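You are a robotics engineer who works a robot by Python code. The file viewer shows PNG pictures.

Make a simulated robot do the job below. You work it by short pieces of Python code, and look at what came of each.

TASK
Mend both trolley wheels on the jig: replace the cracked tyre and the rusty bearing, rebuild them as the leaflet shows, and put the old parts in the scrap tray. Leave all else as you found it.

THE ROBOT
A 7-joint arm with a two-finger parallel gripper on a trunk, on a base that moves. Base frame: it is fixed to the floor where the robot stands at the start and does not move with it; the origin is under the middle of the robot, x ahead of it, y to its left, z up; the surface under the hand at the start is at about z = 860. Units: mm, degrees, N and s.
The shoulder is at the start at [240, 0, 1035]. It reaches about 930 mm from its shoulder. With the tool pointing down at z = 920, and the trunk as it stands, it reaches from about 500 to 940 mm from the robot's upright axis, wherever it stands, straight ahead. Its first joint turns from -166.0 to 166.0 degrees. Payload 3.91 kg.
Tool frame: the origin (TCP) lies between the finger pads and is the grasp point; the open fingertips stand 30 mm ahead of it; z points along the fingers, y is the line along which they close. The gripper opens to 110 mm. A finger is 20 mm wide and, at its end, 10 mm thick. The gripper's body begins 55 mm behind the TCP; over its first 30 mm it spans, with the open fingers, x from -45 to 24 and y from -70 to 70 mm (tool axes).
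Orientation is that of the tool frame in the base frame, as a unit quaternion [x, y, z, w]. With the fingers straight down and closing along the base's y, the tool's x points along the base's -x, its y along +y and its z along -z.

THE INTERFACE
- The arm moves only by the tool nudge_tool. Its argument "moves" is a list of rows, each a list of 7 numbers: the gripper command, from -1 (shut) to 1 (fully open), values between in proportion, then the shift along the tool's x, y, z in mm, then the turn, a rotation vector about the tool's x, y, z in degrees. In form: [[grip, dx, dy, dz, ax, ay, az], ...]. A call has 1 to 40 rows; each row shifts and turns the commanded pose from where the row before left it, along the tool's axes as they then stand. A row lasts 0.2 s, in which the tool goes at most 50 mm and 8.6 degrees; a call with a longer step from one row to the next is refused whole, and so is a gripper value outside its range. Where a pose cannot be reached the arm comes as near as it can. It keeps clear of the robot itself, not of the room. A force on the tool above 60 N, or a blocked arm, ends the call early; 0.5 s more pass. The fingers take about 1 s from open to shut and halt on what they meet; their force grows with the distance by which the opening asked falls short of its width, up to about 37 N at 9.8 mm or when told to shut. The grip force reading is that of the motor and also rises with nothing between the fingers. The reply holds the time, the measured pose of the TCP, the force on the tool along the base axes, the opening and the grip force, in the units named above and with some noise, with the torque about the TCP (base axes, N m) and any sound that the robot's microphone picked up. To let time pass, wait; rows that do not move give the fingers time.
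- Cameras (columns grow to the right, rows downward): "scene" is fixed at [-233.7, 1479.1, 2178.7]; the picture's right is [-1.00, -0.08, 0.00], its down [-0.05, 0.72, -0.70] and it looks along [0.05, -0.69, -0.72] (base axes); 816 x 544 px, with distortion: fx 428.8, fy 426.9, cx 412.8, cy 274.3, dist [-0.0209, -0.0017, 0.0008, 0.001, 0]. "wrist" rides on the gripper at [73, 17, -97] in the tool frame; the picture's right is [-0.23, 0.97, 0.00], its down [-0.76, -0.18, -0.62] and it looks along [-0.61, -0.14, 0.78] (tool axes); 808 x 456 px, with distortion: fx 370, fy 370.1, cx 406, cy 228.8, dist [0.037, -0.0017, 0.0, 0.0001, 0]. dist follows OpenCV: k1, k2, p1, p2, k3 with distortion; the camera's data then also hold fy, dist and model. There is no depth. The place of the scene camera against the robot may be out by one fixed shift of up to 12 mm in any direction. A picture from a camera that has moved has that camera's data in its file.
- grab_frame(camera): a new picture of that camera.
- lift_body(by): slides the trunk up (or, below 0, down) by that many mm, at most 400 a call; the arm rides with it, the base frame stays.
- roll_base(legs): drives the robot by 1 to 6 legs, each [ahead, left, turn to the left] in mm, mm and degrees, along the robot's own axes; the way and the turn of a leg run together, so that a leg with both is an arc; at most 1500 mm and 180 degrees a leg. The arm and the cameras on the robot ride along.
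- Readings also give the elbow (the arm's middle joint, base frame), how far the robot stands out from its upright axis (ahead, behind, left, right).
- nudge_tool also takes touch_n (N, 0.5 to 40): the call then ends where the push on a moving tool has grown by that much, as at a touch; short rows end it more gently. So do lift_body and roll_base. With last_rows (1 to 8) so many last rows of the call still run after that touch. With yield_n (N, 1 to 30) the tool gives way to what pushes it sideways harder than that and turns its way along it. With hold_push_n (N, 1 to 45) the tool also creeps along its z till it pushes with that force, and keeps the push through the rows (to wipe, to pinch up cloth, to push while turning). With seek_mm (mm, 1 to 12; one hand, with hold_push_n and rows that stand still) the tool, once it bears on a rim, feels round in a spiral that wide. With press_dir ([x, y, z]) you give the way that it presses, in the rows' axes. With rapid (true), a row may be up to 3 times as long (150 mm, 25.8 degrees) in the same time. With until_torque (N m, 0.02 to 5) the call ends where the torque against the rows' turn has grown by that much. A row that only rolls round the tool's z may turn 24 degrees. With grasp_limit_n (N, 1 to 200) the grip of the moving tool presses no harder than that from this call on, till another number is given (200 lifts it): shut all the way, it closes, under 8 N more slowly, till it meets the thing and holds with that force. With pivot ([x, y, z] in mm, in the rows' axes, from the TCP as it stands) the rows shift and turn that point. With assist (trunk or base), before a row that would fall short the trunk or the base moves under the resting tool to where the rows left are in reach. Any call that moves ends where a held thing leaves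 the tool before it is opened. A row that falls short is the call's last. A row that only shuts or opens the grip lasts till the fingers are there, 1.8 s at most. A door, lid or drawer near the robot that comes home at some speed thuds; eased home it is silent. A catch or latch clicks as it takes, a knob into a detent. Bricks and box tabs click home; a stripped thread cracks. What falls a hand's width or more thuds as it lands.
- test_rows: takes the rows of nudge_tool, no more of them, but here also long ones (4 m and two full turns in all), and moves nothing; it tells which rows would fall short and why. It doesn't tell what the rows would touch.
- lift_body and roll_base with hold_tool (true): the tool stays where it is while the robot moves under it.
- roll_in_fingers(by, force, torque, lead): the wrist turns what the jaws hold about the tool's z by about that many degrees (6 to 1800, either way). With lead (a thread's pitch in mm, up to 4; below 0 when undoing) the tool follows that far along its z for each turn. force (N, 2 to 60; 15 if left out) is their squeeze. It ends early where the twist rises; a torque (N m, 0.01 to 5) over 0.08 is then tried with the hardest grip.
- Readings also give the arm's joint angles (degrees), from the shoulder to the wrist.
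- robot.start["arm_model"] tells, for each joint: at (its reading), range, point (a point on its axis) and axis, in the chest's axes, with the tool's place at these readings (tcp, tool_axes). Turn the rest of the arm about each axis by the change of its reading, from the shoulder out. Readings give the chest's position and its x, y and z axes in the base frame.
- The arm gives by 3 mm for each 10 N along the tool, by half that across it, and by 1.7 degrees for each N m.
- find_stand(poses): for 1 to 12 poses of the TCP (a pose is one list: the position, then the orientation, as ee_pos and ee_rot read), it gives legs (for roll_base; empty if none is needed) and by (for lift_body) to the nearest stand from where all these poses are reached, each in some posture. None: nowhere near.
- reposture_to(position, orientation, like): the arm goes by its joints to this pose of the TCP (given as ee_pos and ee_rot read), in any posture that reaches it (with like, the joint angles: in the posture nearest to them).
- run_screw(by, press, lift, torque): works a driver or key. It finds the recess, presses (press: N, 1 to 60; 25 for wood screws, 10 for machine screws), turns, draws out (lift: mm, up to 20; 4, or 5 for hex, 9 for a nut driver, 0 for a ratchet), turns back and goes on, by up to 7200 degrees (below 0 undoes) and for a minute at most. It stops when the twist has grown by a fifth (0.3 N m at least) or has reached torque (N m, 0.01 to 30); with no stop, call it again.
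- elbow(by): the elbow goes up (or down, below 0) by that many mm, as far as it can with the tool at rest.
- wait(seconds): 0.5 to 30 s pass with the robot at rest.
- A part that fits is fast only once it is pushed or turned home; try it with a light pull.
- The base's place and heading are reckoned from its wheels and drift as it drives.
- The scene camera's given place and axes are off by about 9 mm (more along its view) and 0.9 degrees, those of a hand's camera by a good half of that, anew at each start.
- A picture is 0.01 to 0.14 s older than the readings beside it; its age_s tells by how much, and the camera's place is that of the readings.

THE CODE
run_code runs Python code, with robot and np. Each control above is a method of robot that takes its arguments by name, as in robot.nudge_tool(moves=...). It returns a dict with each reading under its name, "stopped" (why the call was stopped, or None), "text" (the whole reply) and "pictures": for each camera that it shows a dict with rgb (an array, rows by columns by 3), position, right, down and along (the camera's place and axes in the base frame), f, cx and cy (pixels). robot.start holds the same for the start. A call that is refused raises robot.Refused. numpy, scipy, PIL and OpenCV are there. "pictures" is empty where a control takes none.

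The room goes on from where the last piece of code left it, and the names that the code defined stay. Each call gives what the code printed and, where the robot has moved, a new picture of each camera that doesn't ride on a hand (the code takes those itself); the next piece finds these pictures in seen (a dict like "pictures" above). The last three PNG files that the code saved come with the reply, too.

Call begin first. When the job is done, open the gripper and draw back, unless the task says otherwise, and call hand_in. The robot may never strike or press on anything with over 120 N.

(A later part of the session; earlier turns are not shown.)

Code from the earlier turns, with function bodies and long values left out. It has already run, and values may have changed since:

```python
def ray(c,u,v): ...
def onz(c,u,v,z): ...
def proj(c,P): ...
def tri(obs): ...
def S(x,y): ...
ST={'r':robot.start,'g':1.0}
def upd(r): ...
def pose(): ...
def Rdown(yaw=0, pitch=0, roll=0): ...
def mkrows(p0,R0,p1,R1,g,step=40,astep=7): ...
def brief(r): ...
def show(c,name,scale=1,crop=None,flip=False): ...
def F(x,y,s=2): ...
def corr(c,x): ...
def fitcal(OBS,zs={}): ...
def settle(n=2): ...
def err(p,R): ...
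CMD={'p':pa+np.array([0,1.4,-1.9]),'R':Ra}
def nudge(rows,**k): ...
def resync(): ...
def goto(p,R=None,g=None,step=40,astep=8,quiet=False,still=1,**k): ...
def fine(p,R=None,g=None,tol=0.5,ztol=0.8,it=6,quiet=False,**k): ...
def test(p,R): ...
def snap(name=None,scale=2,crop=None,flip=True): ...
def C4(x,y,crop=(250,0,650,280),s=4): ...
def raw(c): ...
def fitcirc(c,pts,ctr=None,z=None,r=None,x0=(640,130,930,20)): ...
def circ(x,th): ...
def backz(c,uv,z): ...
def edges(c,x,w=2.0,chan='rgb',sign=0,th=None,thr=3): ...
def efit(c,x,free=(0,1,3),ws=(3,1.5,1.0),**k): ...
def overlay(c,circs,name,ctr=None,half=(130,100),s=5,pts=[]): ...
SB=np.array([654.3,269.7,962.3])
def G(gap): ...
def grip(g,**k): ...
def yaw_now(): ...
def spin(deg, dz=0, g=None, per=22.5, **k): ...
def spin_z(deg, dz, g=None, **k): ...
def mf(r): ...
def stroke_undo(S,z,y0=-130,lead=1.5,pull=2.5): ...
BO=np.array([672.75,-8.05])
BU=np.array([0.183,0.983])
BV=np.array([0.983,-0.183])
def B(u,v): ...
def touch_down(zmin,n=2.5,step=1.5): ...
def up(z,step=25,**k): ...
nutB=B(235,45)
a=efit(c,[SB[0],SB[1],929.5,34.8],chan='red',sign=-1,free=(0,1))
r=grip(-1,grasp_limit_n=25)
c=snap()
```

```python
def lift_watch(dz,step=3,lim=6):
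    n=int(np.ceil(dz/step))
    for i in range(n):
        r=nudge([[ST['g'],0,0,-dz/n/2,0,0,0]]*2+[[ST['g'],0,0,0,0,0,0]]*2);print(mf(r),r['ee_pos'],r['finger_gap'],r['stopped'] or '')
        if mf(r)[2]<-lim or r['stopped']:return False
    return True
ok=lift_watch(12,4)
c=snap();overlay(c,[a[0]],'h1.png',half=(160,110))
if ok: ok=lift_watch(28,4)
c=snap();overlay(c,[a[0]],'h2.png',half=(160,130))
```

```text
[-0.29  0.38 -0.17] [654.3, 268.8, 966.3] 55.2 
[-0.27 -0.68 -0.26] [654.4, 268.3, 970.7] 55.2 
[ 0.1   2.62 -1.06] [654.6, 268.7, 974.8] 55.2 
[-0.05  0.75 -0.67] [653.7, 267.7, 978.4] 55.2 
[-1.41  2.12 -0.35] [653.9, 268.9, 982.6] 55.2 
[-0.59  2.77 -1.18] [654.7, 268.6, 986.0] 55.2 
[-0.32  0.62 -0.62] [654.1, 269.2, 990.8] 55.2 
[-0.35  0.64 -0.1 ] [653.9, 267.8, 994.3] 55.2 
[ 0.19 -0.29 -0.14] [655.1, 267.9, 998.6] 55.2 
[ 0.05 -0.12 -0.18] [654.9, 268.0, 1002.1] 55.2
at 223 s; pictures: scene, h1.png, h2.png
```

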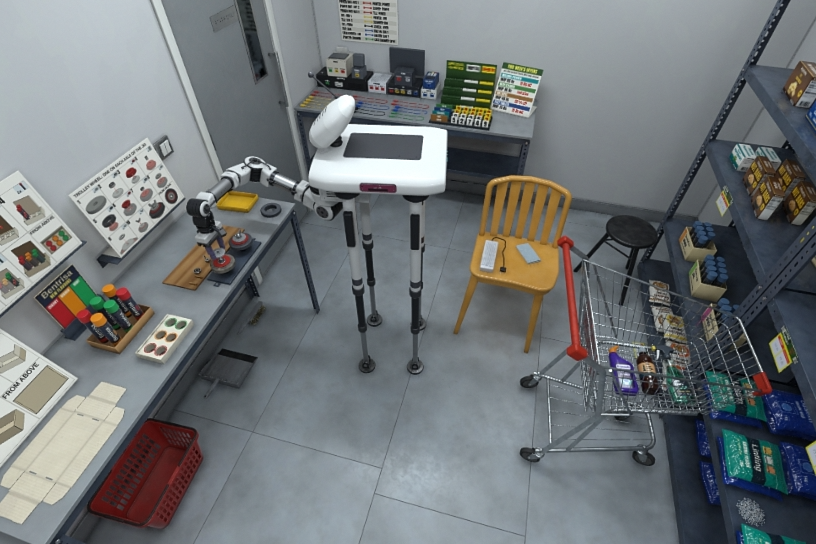

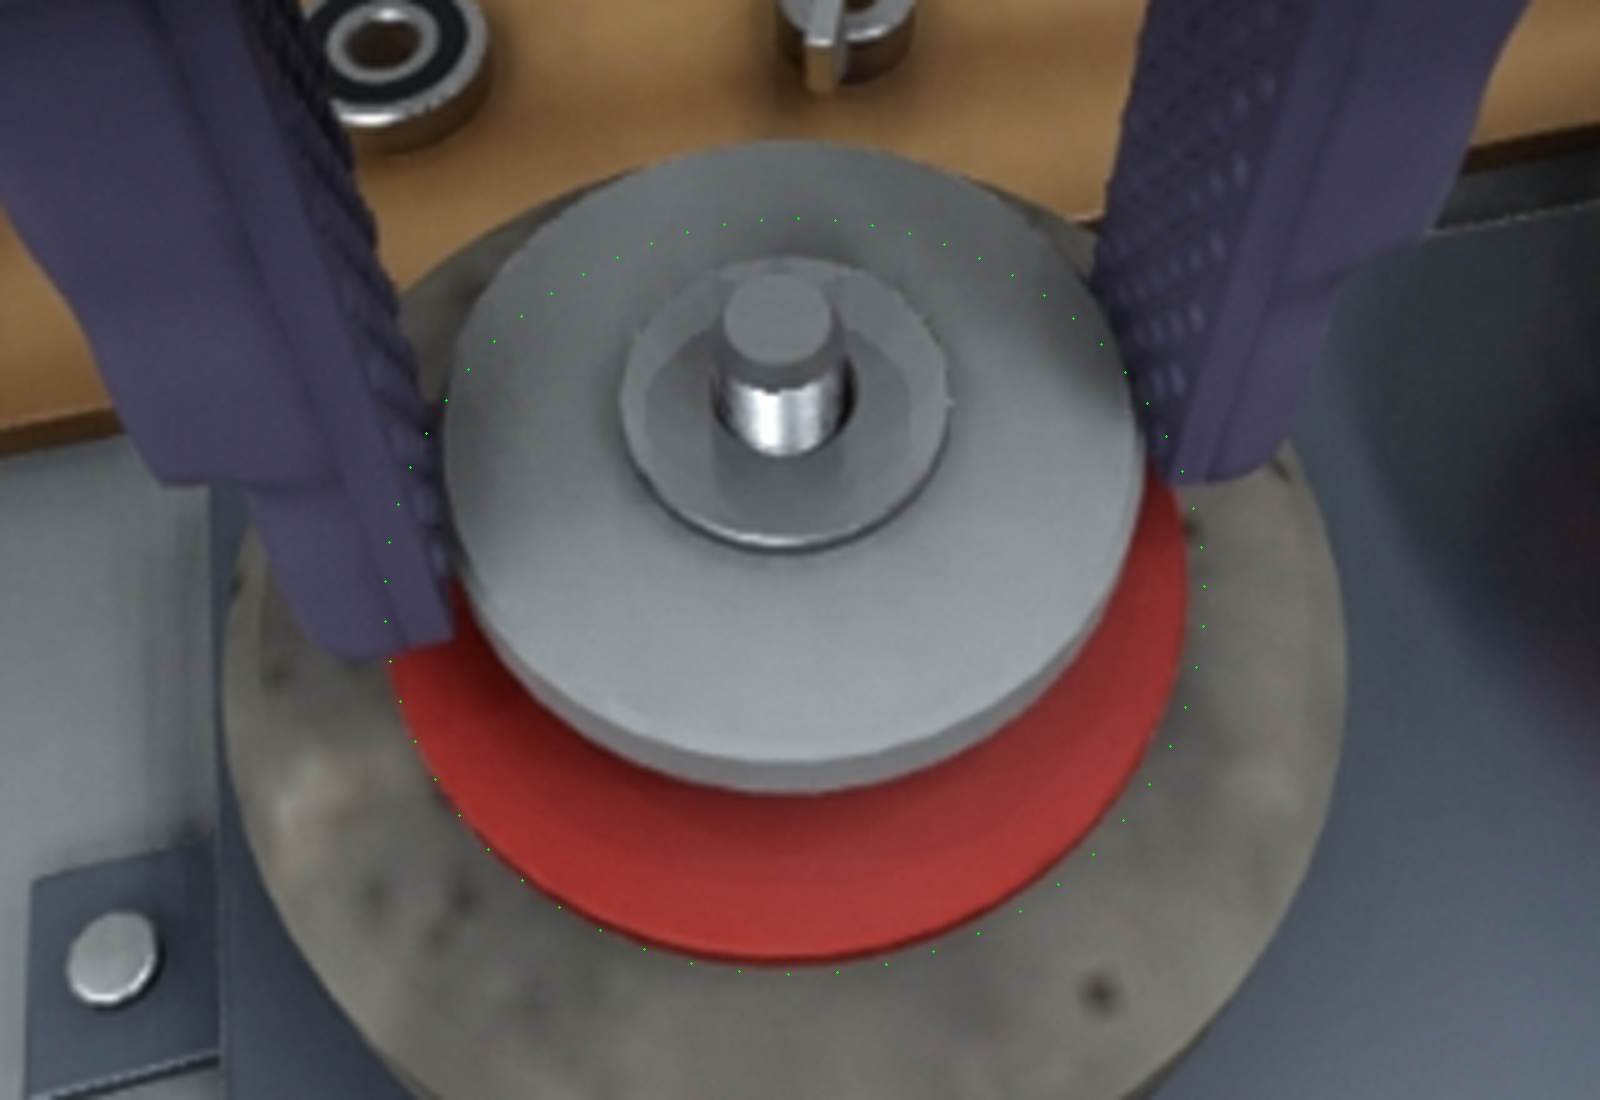

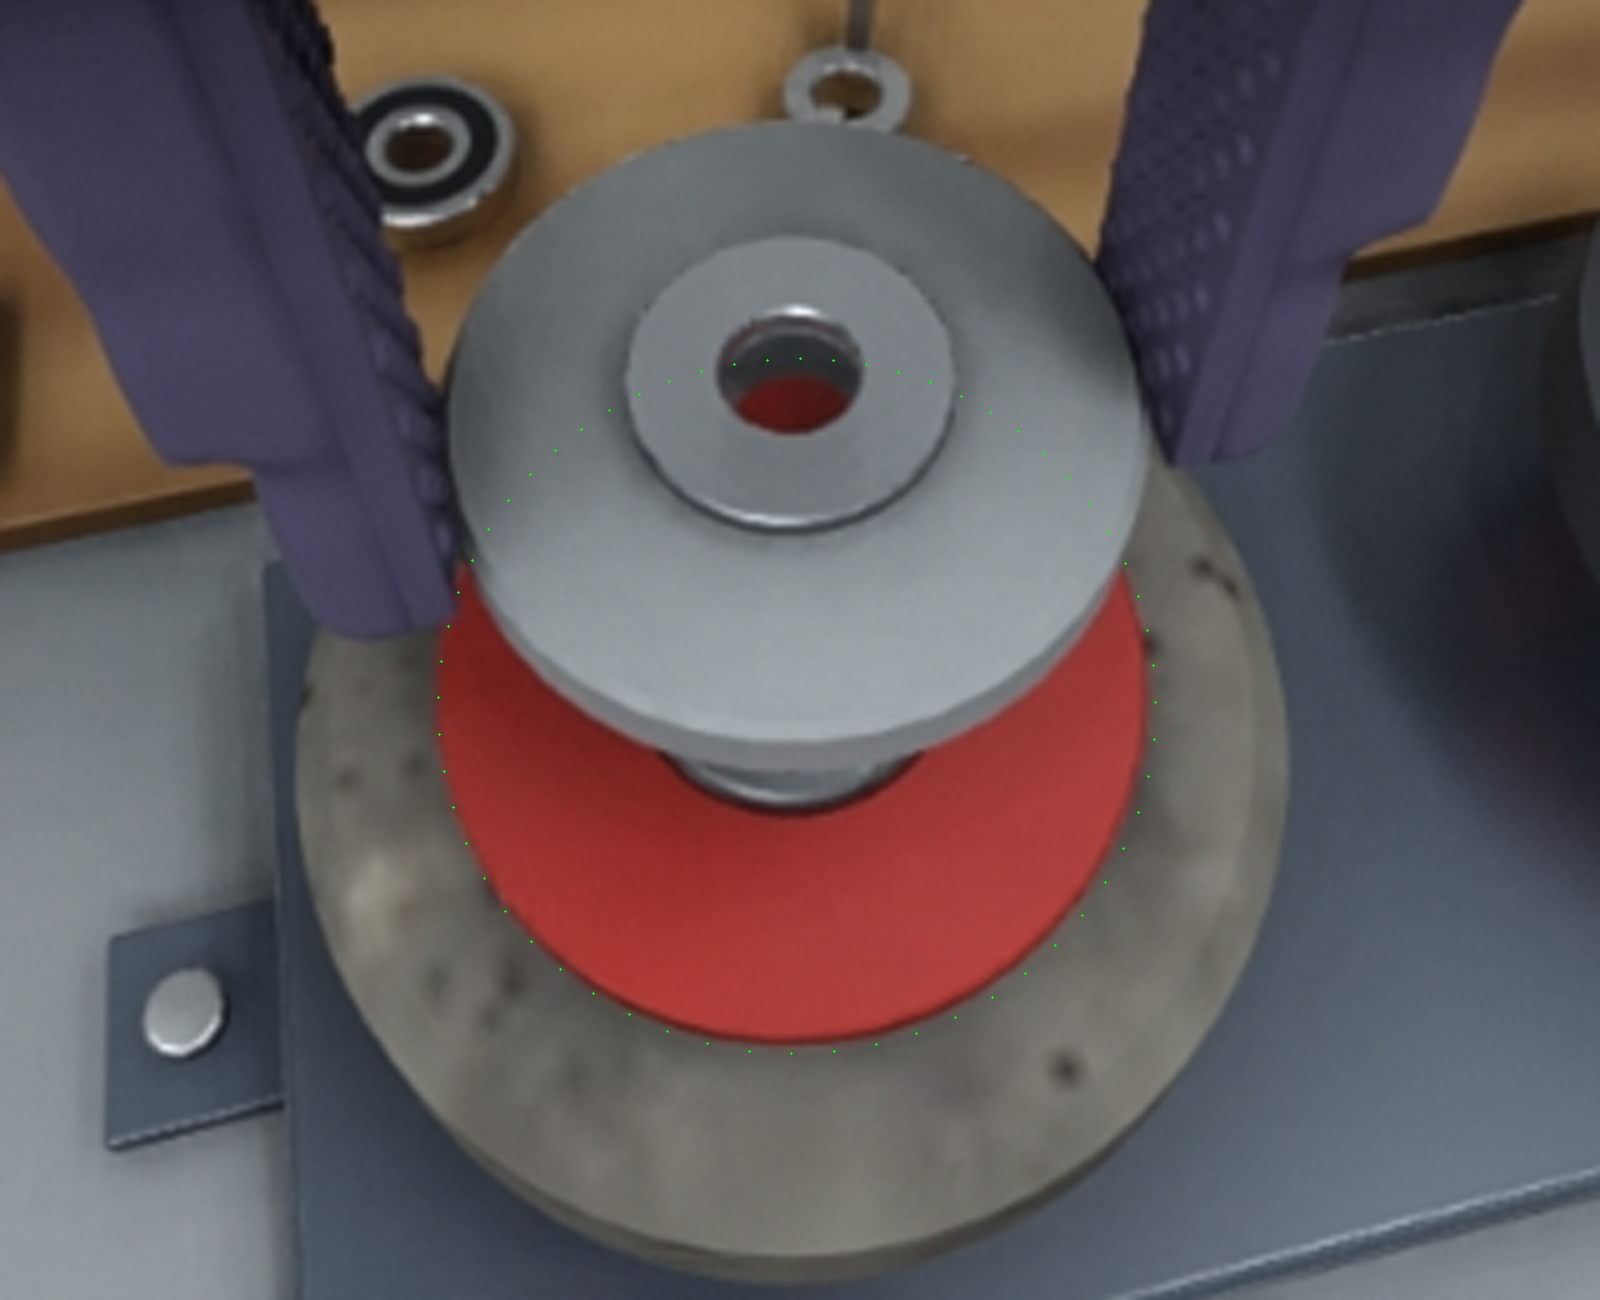

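```python
guardB=B(235,115)
up(1015,step=8)
goto([*guardB,1015],step=15)
goto([*guardB,910],step=15)
touch_down(894,step=1)
c=snap();overlay(c,[[*guardB,874.4,27.7]],'h1.png',half=(160,110))
r=grip(G(72))
up(960,step=15)
c=snap();overlay(c,[[*guardB,874.4,27.7]],'h2.png',half=(160,110))
up(1015)
goto([SB[0],SB[1],1015],g=G(86))
fine([SB[0],SB[1]-0.7,975],step=15,it=2)
c=snap();a=efit(c,[SB[0],SB[1],929.5,34.8],chan='red',sign=-1);print(a[:3])
overlay(c,[a[0]],'h3.png',half=(160,110))
```

```text
t 223.7 pos [654.1, 267.9, 1014.2] F [-1.0, -0.2, -0.3] T [0.0, -0.01, 0.0] gap 55.2 gf 21.6 stop None
t 226.7 pos [827.5, 198.9, 1014.0] F [0.2, -0.2, -0.5] T [0.0, -0.02, 0.02] gap 55.2 gf 21.7 stop None
t 228.6 pos [827.6, 200.2, 910.3] F [0.3, -0.3, -0.4] T [0.0, 0.0, 0.01] gap 55.2 gf 21.3 stop None
touch [827.3, 201.9, 899.1] [ 0.11 -0.4  -0.06] 55.2
t 235.0 pos [826.0, 202.2, 962.1] F [-0.1, -0.4, -0.5] T [-0.02, -0.03, -0.04] gap 71.9 gf 0.0 stop None
t 236.2 pos [827.1, 200.2, 1015.3] F [0.3, 0.5, -0.2] T [0.02, 0.01, 0.01] gap 71.9 gf 0.0 stop None
t 237.6 pos [652.1, 267.9, 1014.5] F [0.1, 0.0, 0.7] T [-0.01, 0.0, 0.0] gap 85.9 gf 0.1 stop None
fine err [-0.8 -0.3  0.4] [-0.12 -0.1  -0.22] t 239.7 pos [655.1, 269.3, 974.6] F [0.2, -0.4, 0.1] T [0.01, 0.01, 0.02] gap 85.9 gf 0.0 stop None
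(array([655.2 , 267.45, 929.5 ,  34.48]), 90, 0.08300295570154148)
at 240 s; pictures: scene, h1.png, h2.png, h3.png
```

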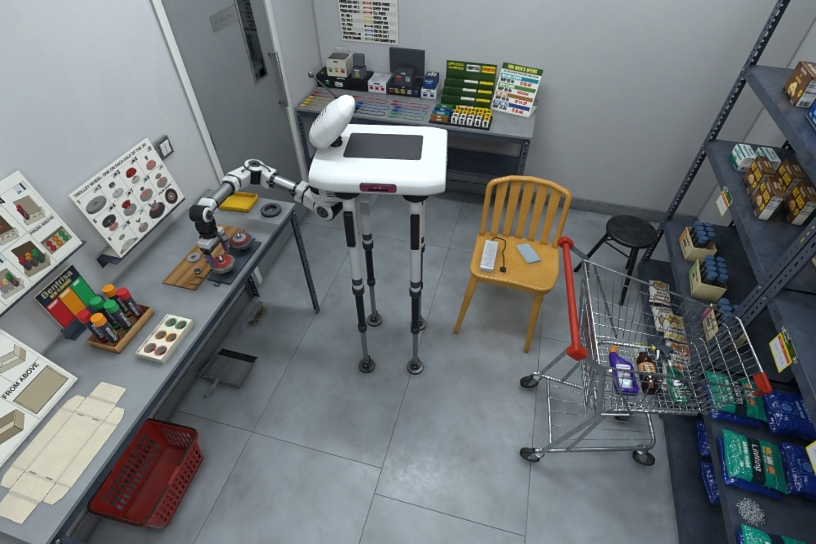

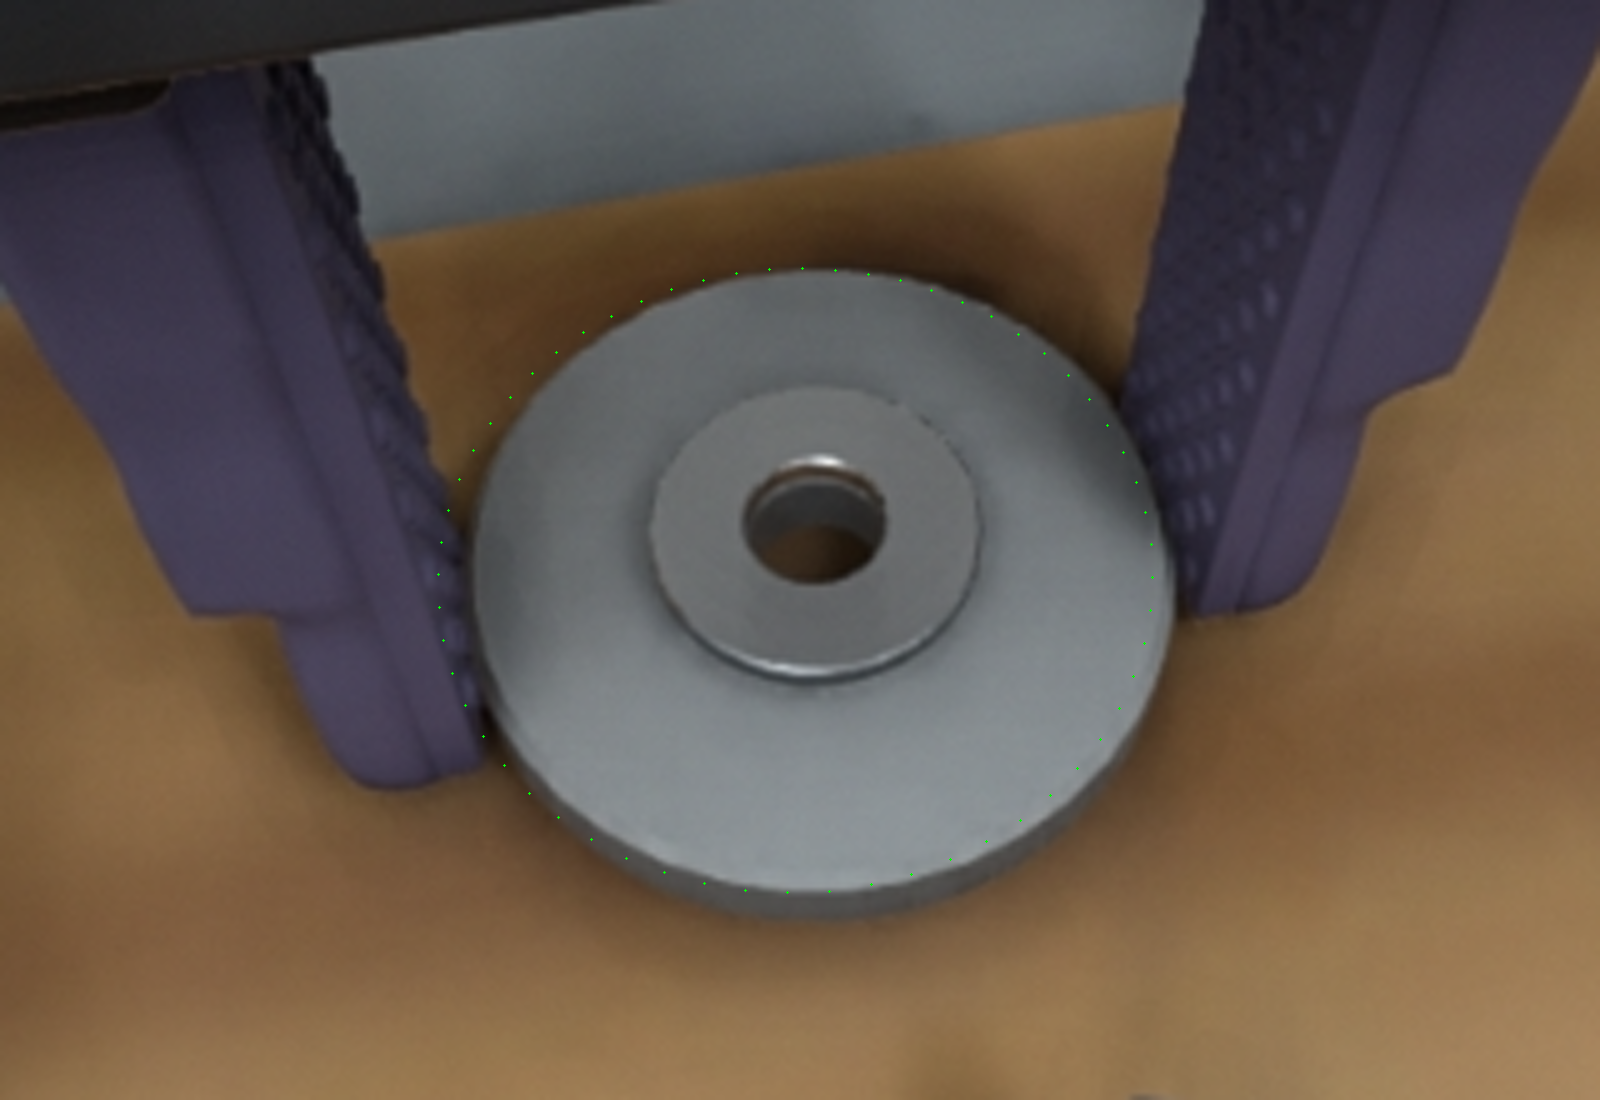

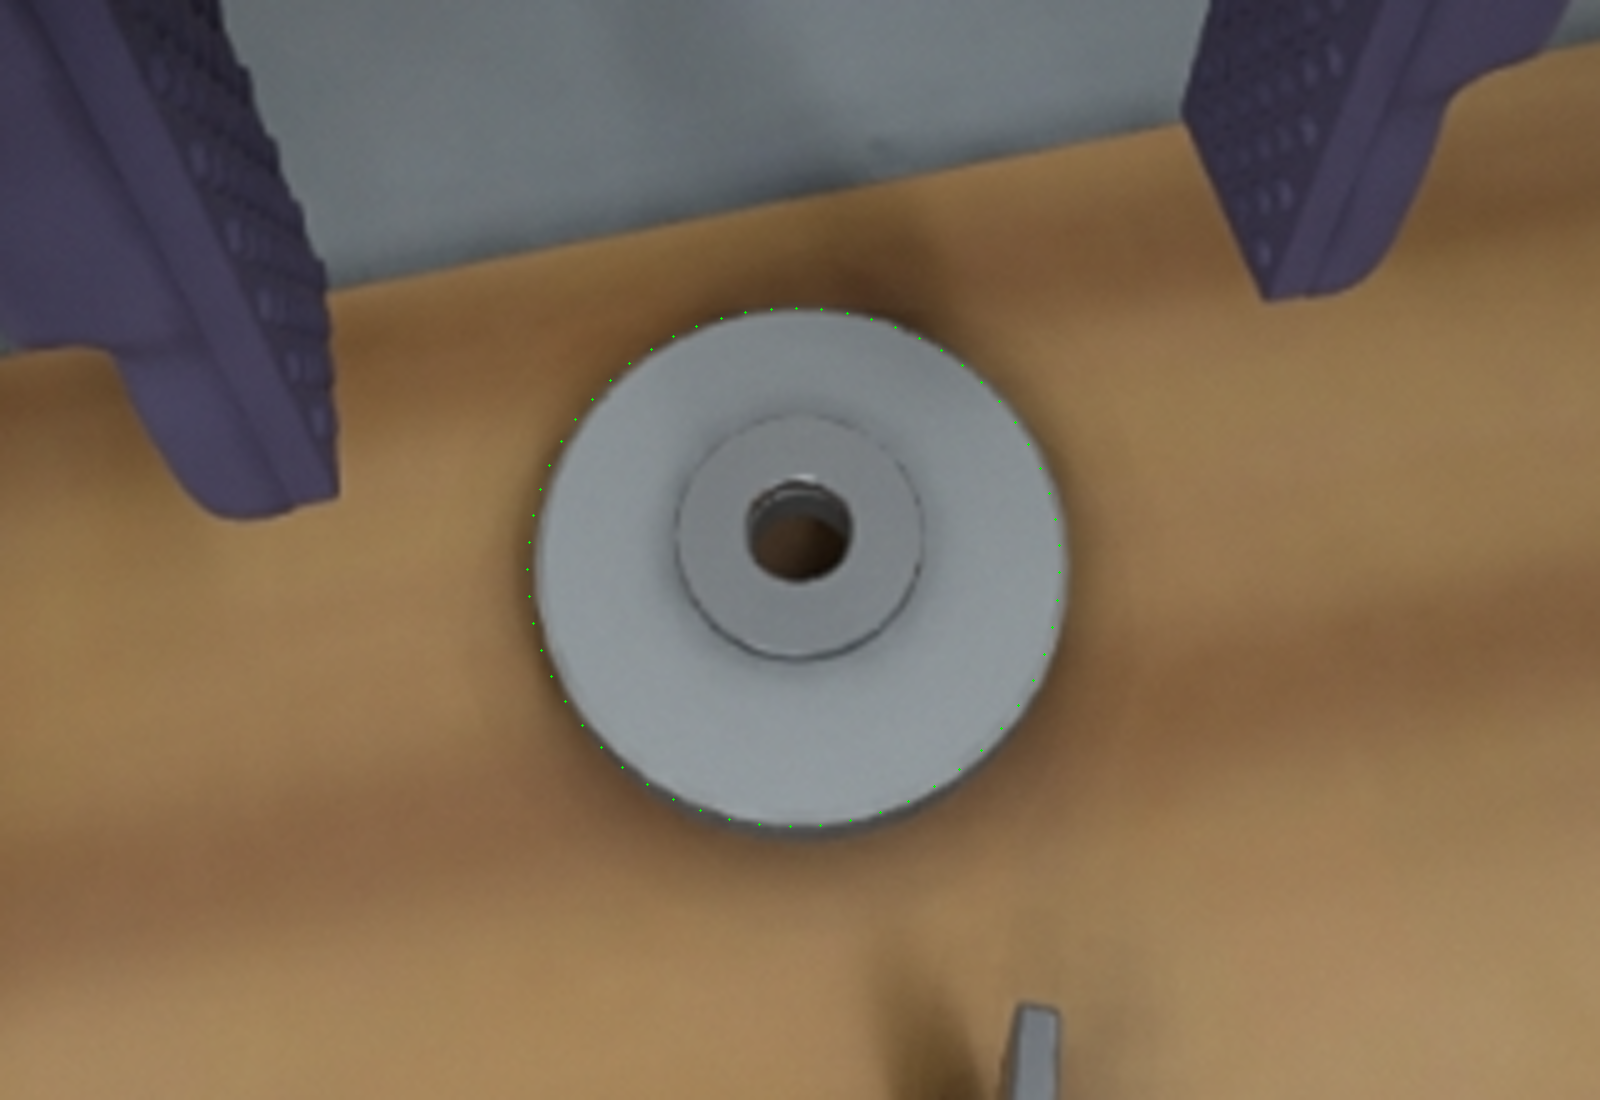

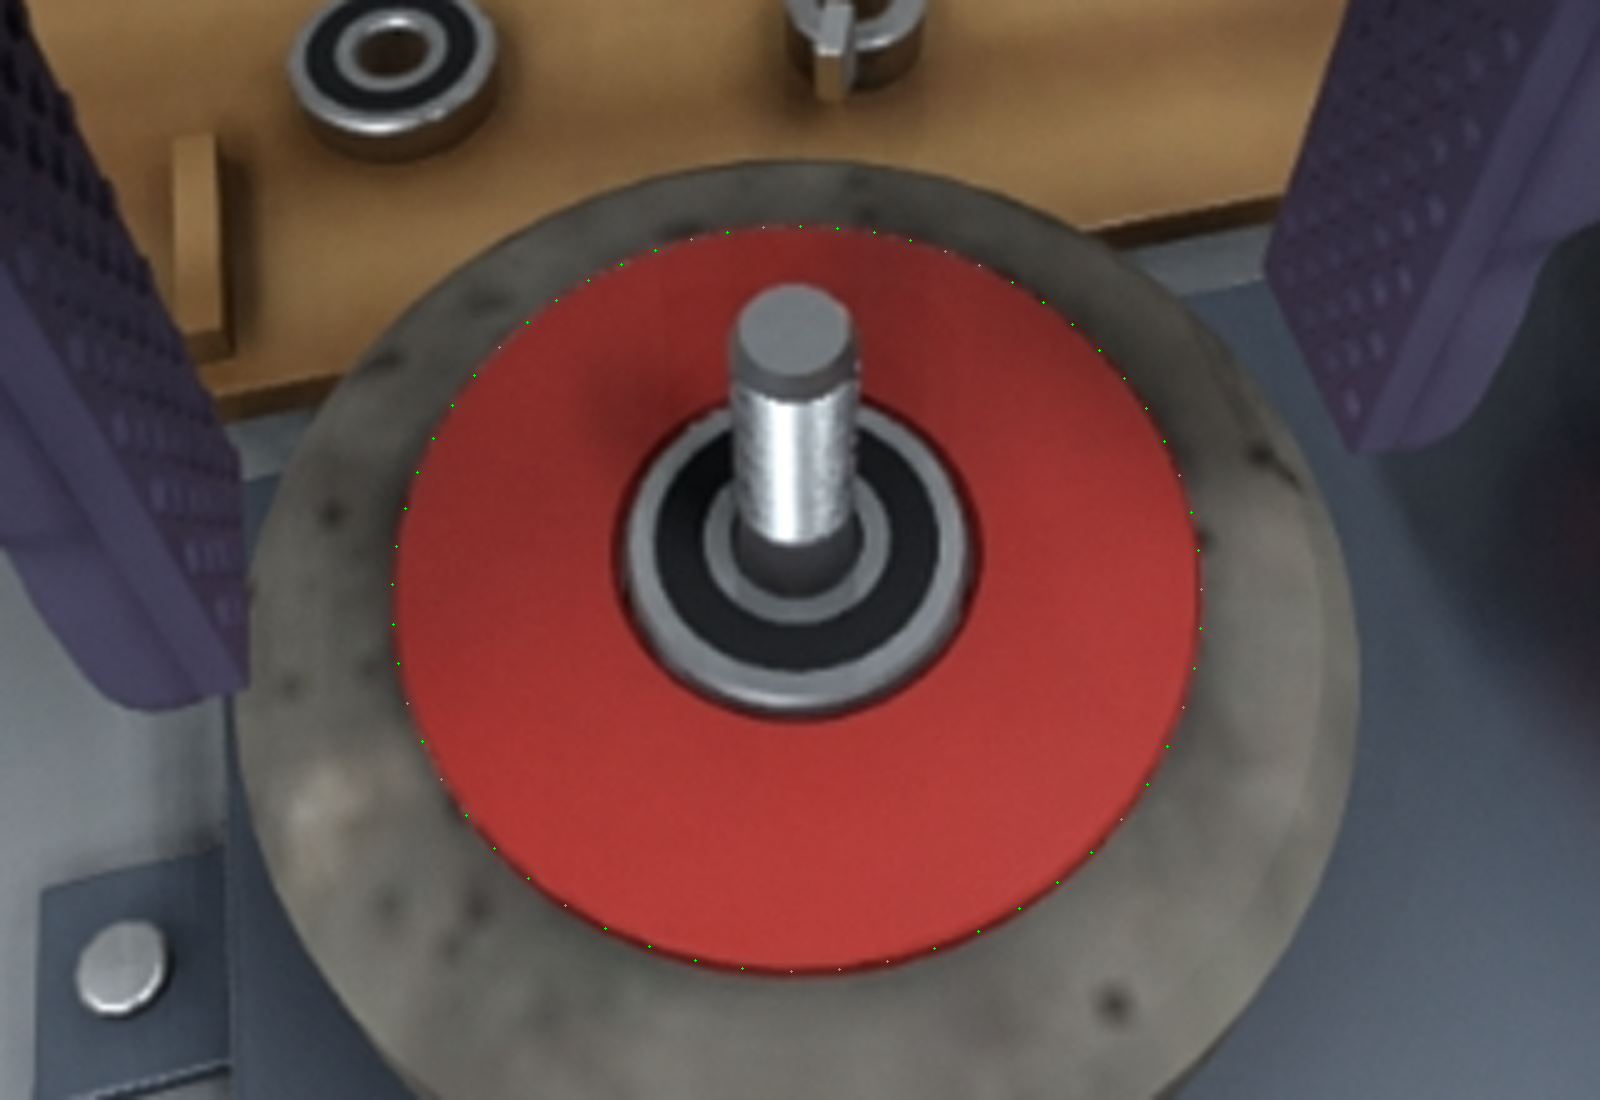

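```python
def shift(d,still=2,**k):
    d=np.array(d,float);return nudge([[ST['g'],*CMD['R'].inv().apply(d),0,0,0]]+[[ST['g'],0,0,0,0,0,0]]*still,**k)
def servo(meas,tol=0.4,it=8,gain=0.6):
    # meas(c) -> xy error (where the tool should go, minus where it is)
    for i in range(it+1):
        c=snap();e=meas(c);print('  servo',e,pose()[0])
        if np.linalg.norm(e)<tol or i==it:return c,e
        g=gain if np.linalg.norm(e)<2 else 0.9
        shift([e[0]*g,e[1]*g,0])
def m_red(S,z=928.5,r=34.7):
    def f(c):
        a=efit(c,[S[0],S[1],z,r],chan='red',sign=-1);ST['fit']=a[0]
        return a[0][:2]-c['pose'][0][:2]
    return f
grip(G(80))
up(963,step=6,still=2)
c,e=servo(m_red(SB),tol=0.6);print(ST['fit'])
r=touch_down(952,n=2,step=0.7)
c=snap();print(m_red(SB)(c),ST['fit']);overlay(c,[ST['fit']],'h1.png',half=(160,110))
```

```text
t 242.1 pos [654.1, 268.6, 961.8] F [1.7, 0.3, -0.1] T [0.03, 0.0, 0.0] gap 80.2 gf 0.0 stop None
  servo [ 0.62 -0.4 ] [654.1 268.6 961.8]
  servo [ 0.64 -0.28] [654.1 268.5 961.8]
  servo [1.32 0.51] [654.1 268.  963.1]
  servo [-0.97  0.43] [656.2 268.7 962.6]
  servo [-0.93  0.52] [656.2 268.6 962.6]
  servo [-0.93  0.5 ] [656.2 268.6 962.6]
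  servo [ 0.78 -2.02] [654.8 270.6 962.5]
  servo [-0.03  1.41] [654.5 266.6 963.2]
  servo [-0.04  1.34] [654.5 266.7 963.2]
[654.46 268.04 928.5   34.63]
touch [654.3, 268.7, 955.2] [-0.32  0.06  0.16] 80.2
[ 1.6  -0.03] [655.9  268.67 928.5   34.89]
at 252 s; pictures: scene, h1.png
```

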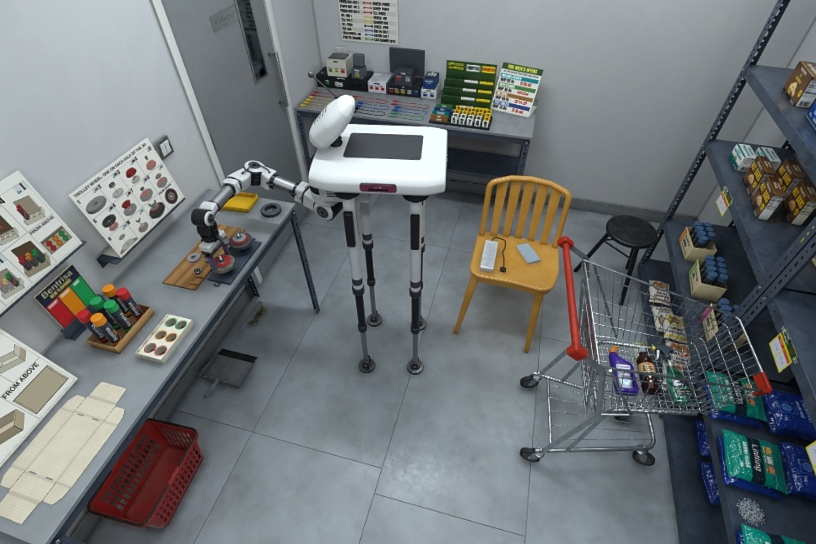

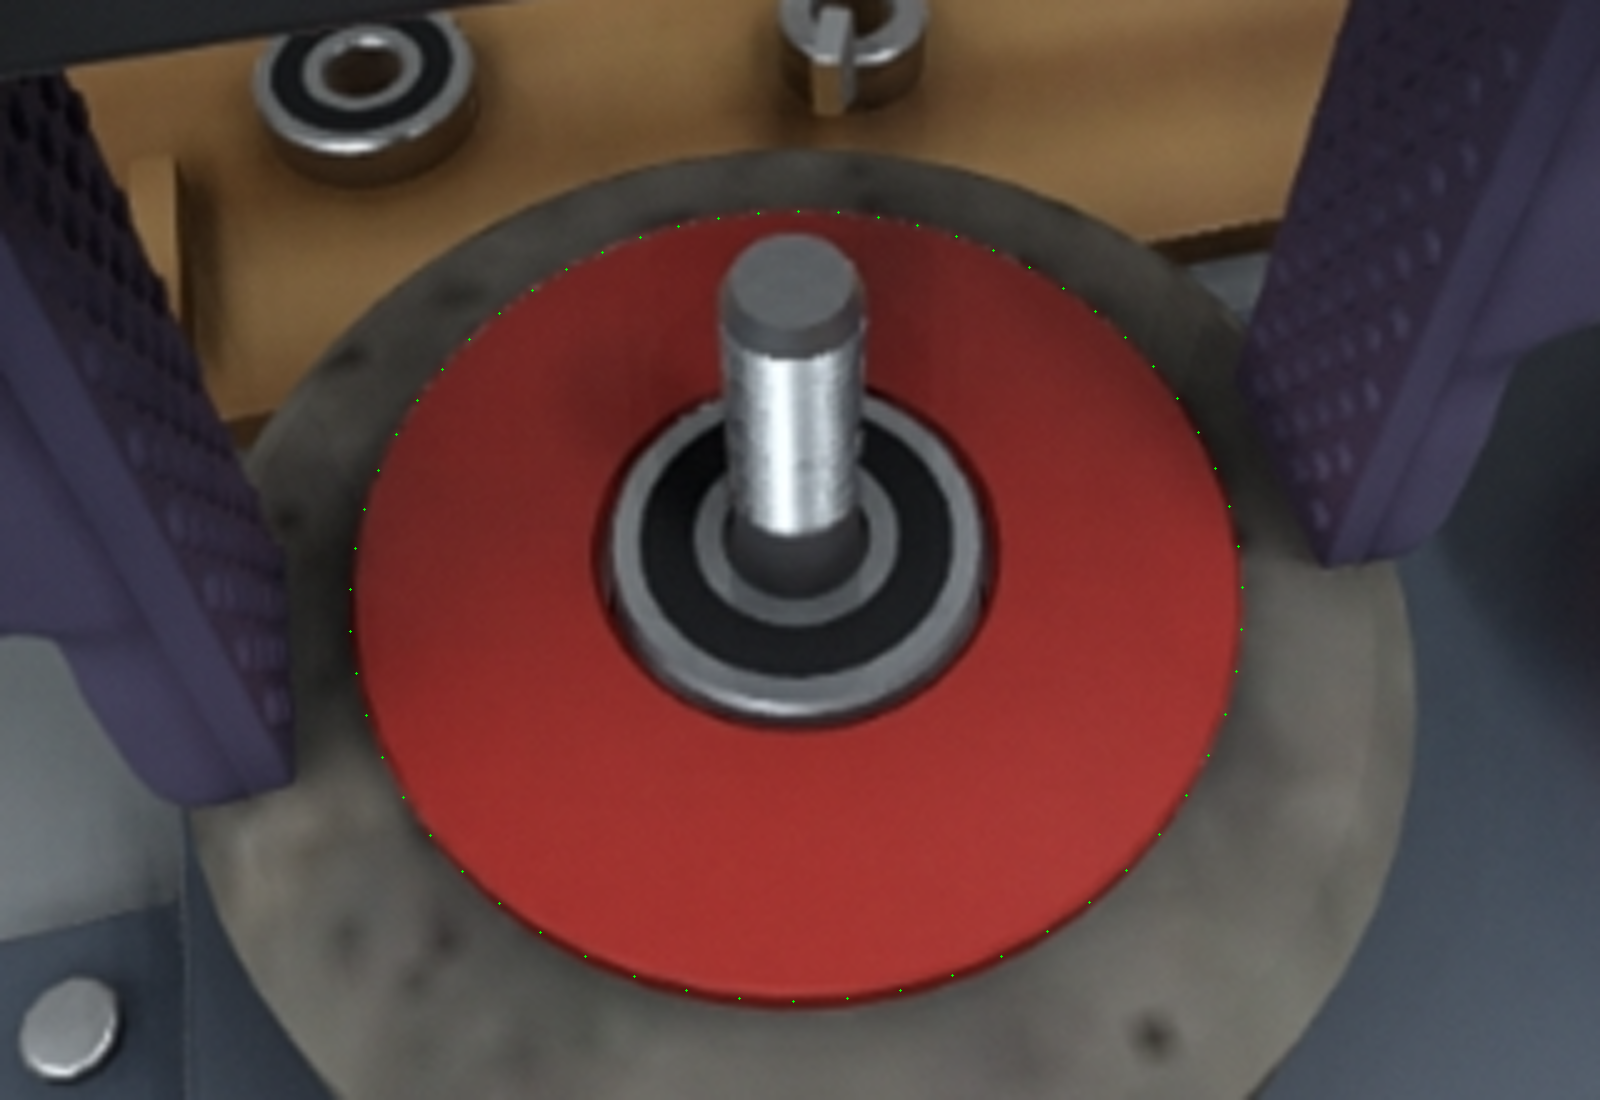

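```python
r=grip(-1,grasp_limit_n=30);brief(r);print(mf(r))
c=snap();overlay(c,[ST['fit']],'h1.png',half=(160,110))
def body(by,**k):
    r=upd(robot.lift_body(by=float(by),**k))
    return r
p0=pose()[0]
for by in (2,3,5):
    pb=pose()[0];r=body(by);CMD['p']=CMD['p']+[0,0,by];brief(r);print(r['joint angles'],r['chest position'])
    if r['contact_force'][2]<-6:break
print(r['text'])
c=snap();overlay(c,[ST['fit']],'h2.png',half=(160,110))
```

```text
t 253.2 pos [654.3, 268.7, 955.3] F [0.5, -0.2, -0.6] T [0.0, -0.02, 0.0] gap 68.9 gf 28.7 stop None
[0.14 0.52 0.2 ]
t 253.8 pos [655.2, 269.0, 958.3] F [0.4, 0.8, -0.5] T [0.0, 0.0, 0.0] gap 68.9 gf 29.2 stop None
[19.7, 104.6, -83.5, 101.6, -74.3, 93.2, -85.5] [139.2, -0.1, 1038.3]
t 254.4 pos [654.5, 268.4, 961.2] F [-0.4, 0.4, -0.6] T [-0.02, 0.0, 0.03] gap 68.9 gf 29.1 stop None
[19.7, 104.7, -83.6, 101.6, -74.3, 93.1, -85.6] [139.8, 0.3, 1042.0]
t 255.2 pos [655.3, 268.2, 965.6] F [-0.1, -1.1, -0.7] T [0.0, 0.03, -0.02] gap 68.9 gf 29.1 stop None
[19.7, 104.7, -83.7, 101.6, -74.3, 93.1, -85.6] [140.3, -0.0, 1047.7]
t: 255.2
ee_pos: [655.3, 268.2, 965.6]
ee_rot: [0.099, 0.995, 0.0, 0.0]
contact_force: [-0.1, -1.1, -0.7]
ft_torque: [0.0, 0.03, -0.02]
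finger_gap: 68.9
grip_force: 29.1
joint angles: [19.7, 104.7, -83.7, 101.6, -74.3, 93.1, -85.6]
elbow: [577.7, -84.8, 1141.9]
trunk travel left (down, up): [-563.0, 119.0]
robot x, y, heading: [-0.9, -1.4, 0.1]
stands out: [702.0, 340.0, 340.0, 340.0]
chest position: [140.3, -0.0, 1047.7]
chest axes: [[1.0, 0.0, 0.0], [0.0, 1.0, 0.0], [0.0, 0.0, 1.0]]
at 255 s; pictures: scene, h1.png, h2.png
```

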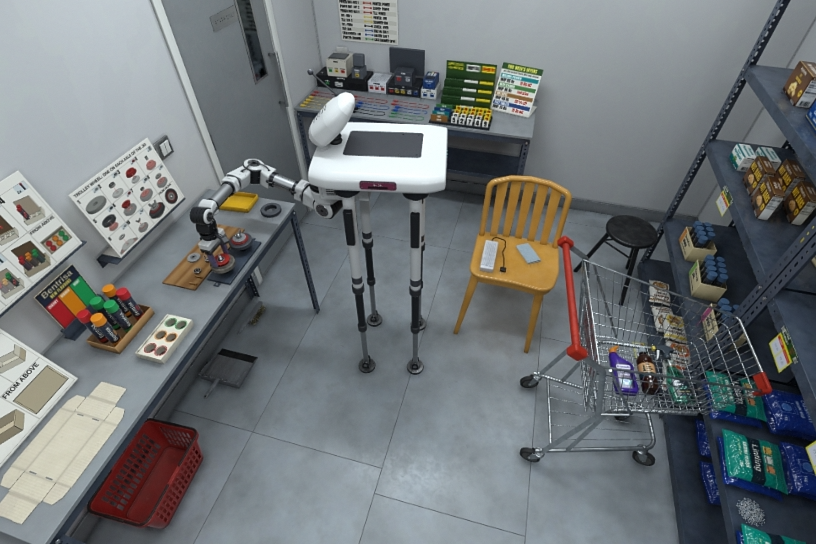

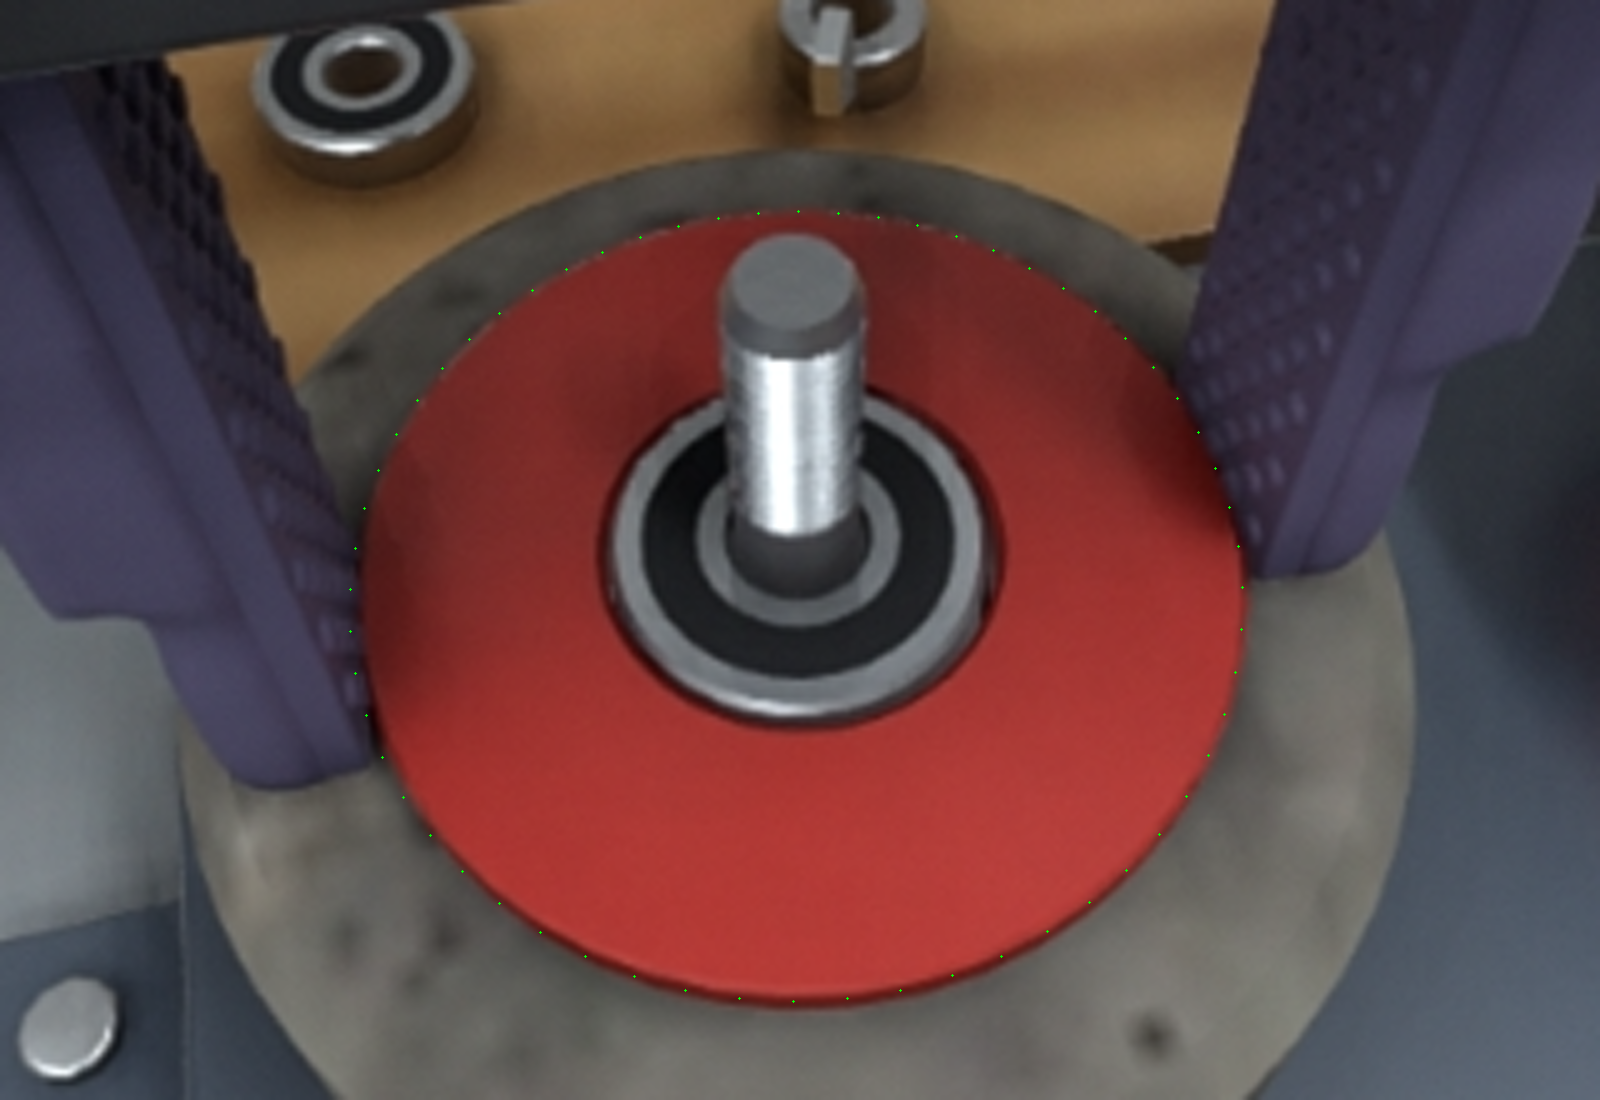

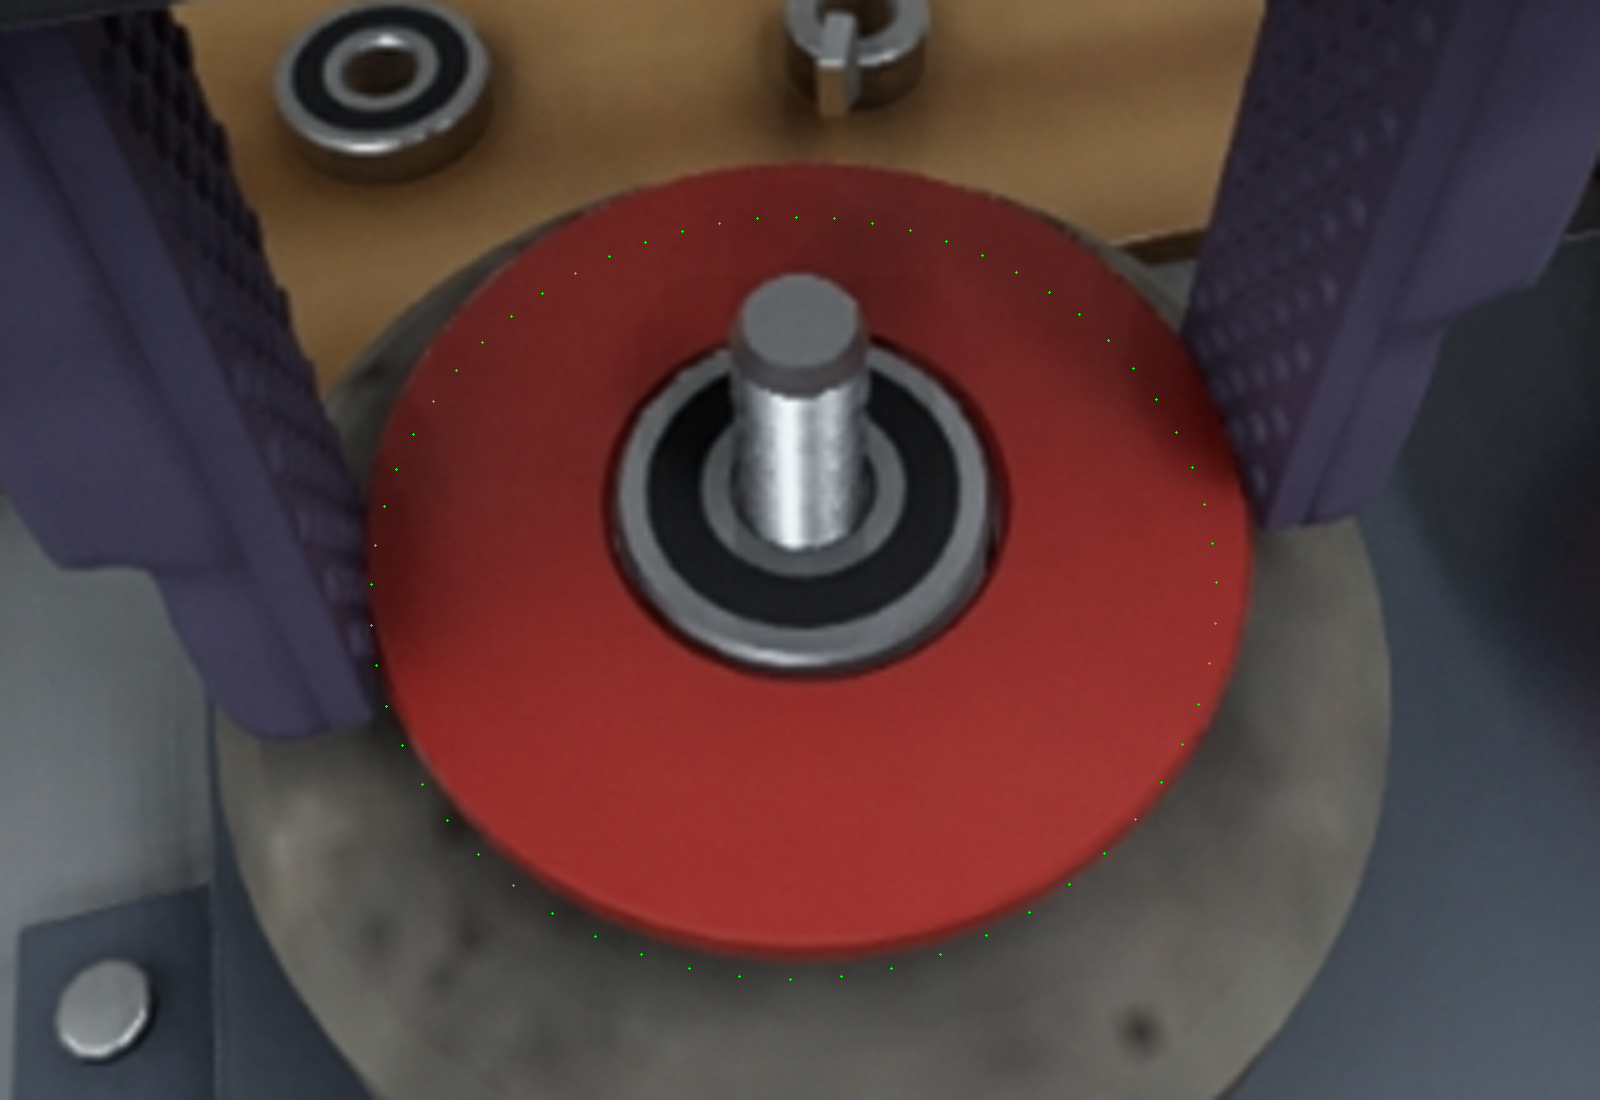

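```python
REF=[]
for by in (5,5,5,5,5,5,5,5,10):
    r=body(by);CMD['p']=CMD['p']+[0,0,by];r=settle(2);print(mf(r),r['ee_pos'],r['chest position'],r['finger_gap'])
    REF.append(snap())
    if mf(r)[2]<-6:break
for i,k in enumerate((3,5,8)): overlay(REF[k],[ST['fit']],'h%d.png'%i,half=(160,140),s=4)
```

```text
[ 0.12 -0.12 -0.68] [654.1, 268.6, 972.6] [140.3, 1.5, 1051.8] 68.9
[ 0.4  -0.1  -0.68] [656.4, 267.5, 977.0] [140.6, 0.8, 1058.0] 68.9
[-0.11 -0.19 -0.73] [654.9, 268.0, 981.9] [139.5, 0.1, 1062.8] 68.9
[-0.1  -0.19 -0.92] [655.9, 269.5, 986.2] [139.2, -0.0, 1068.0] 68.9
[-0.07 -0.05 -0.94] [655.5, 268.5, 991.7] [139.7, -0.7, 1071.3] 68.9
[-0.01  0.1  -0.46] [656.0, 267.5, 996.8] [139.1, 1.3, 1077.0] 68.9
[-0.08 -0.08 -0.25] [655.0, 269.0, 1001.3] [138.9, 0.1, 1082.9] 68.9
[ 0.03 -0.07 -0.62] [655.1, 268.2, 1006.4] [139.9, 0.6, 1088.0] 68.9
[-0.03 -0.31 -0.45] [656.5, 268.8, 1017.2] [140.9, 0.4, 1097.9] 68.9
at 267 s; pictures: scene, h0.png, h1.png, h2.png
```

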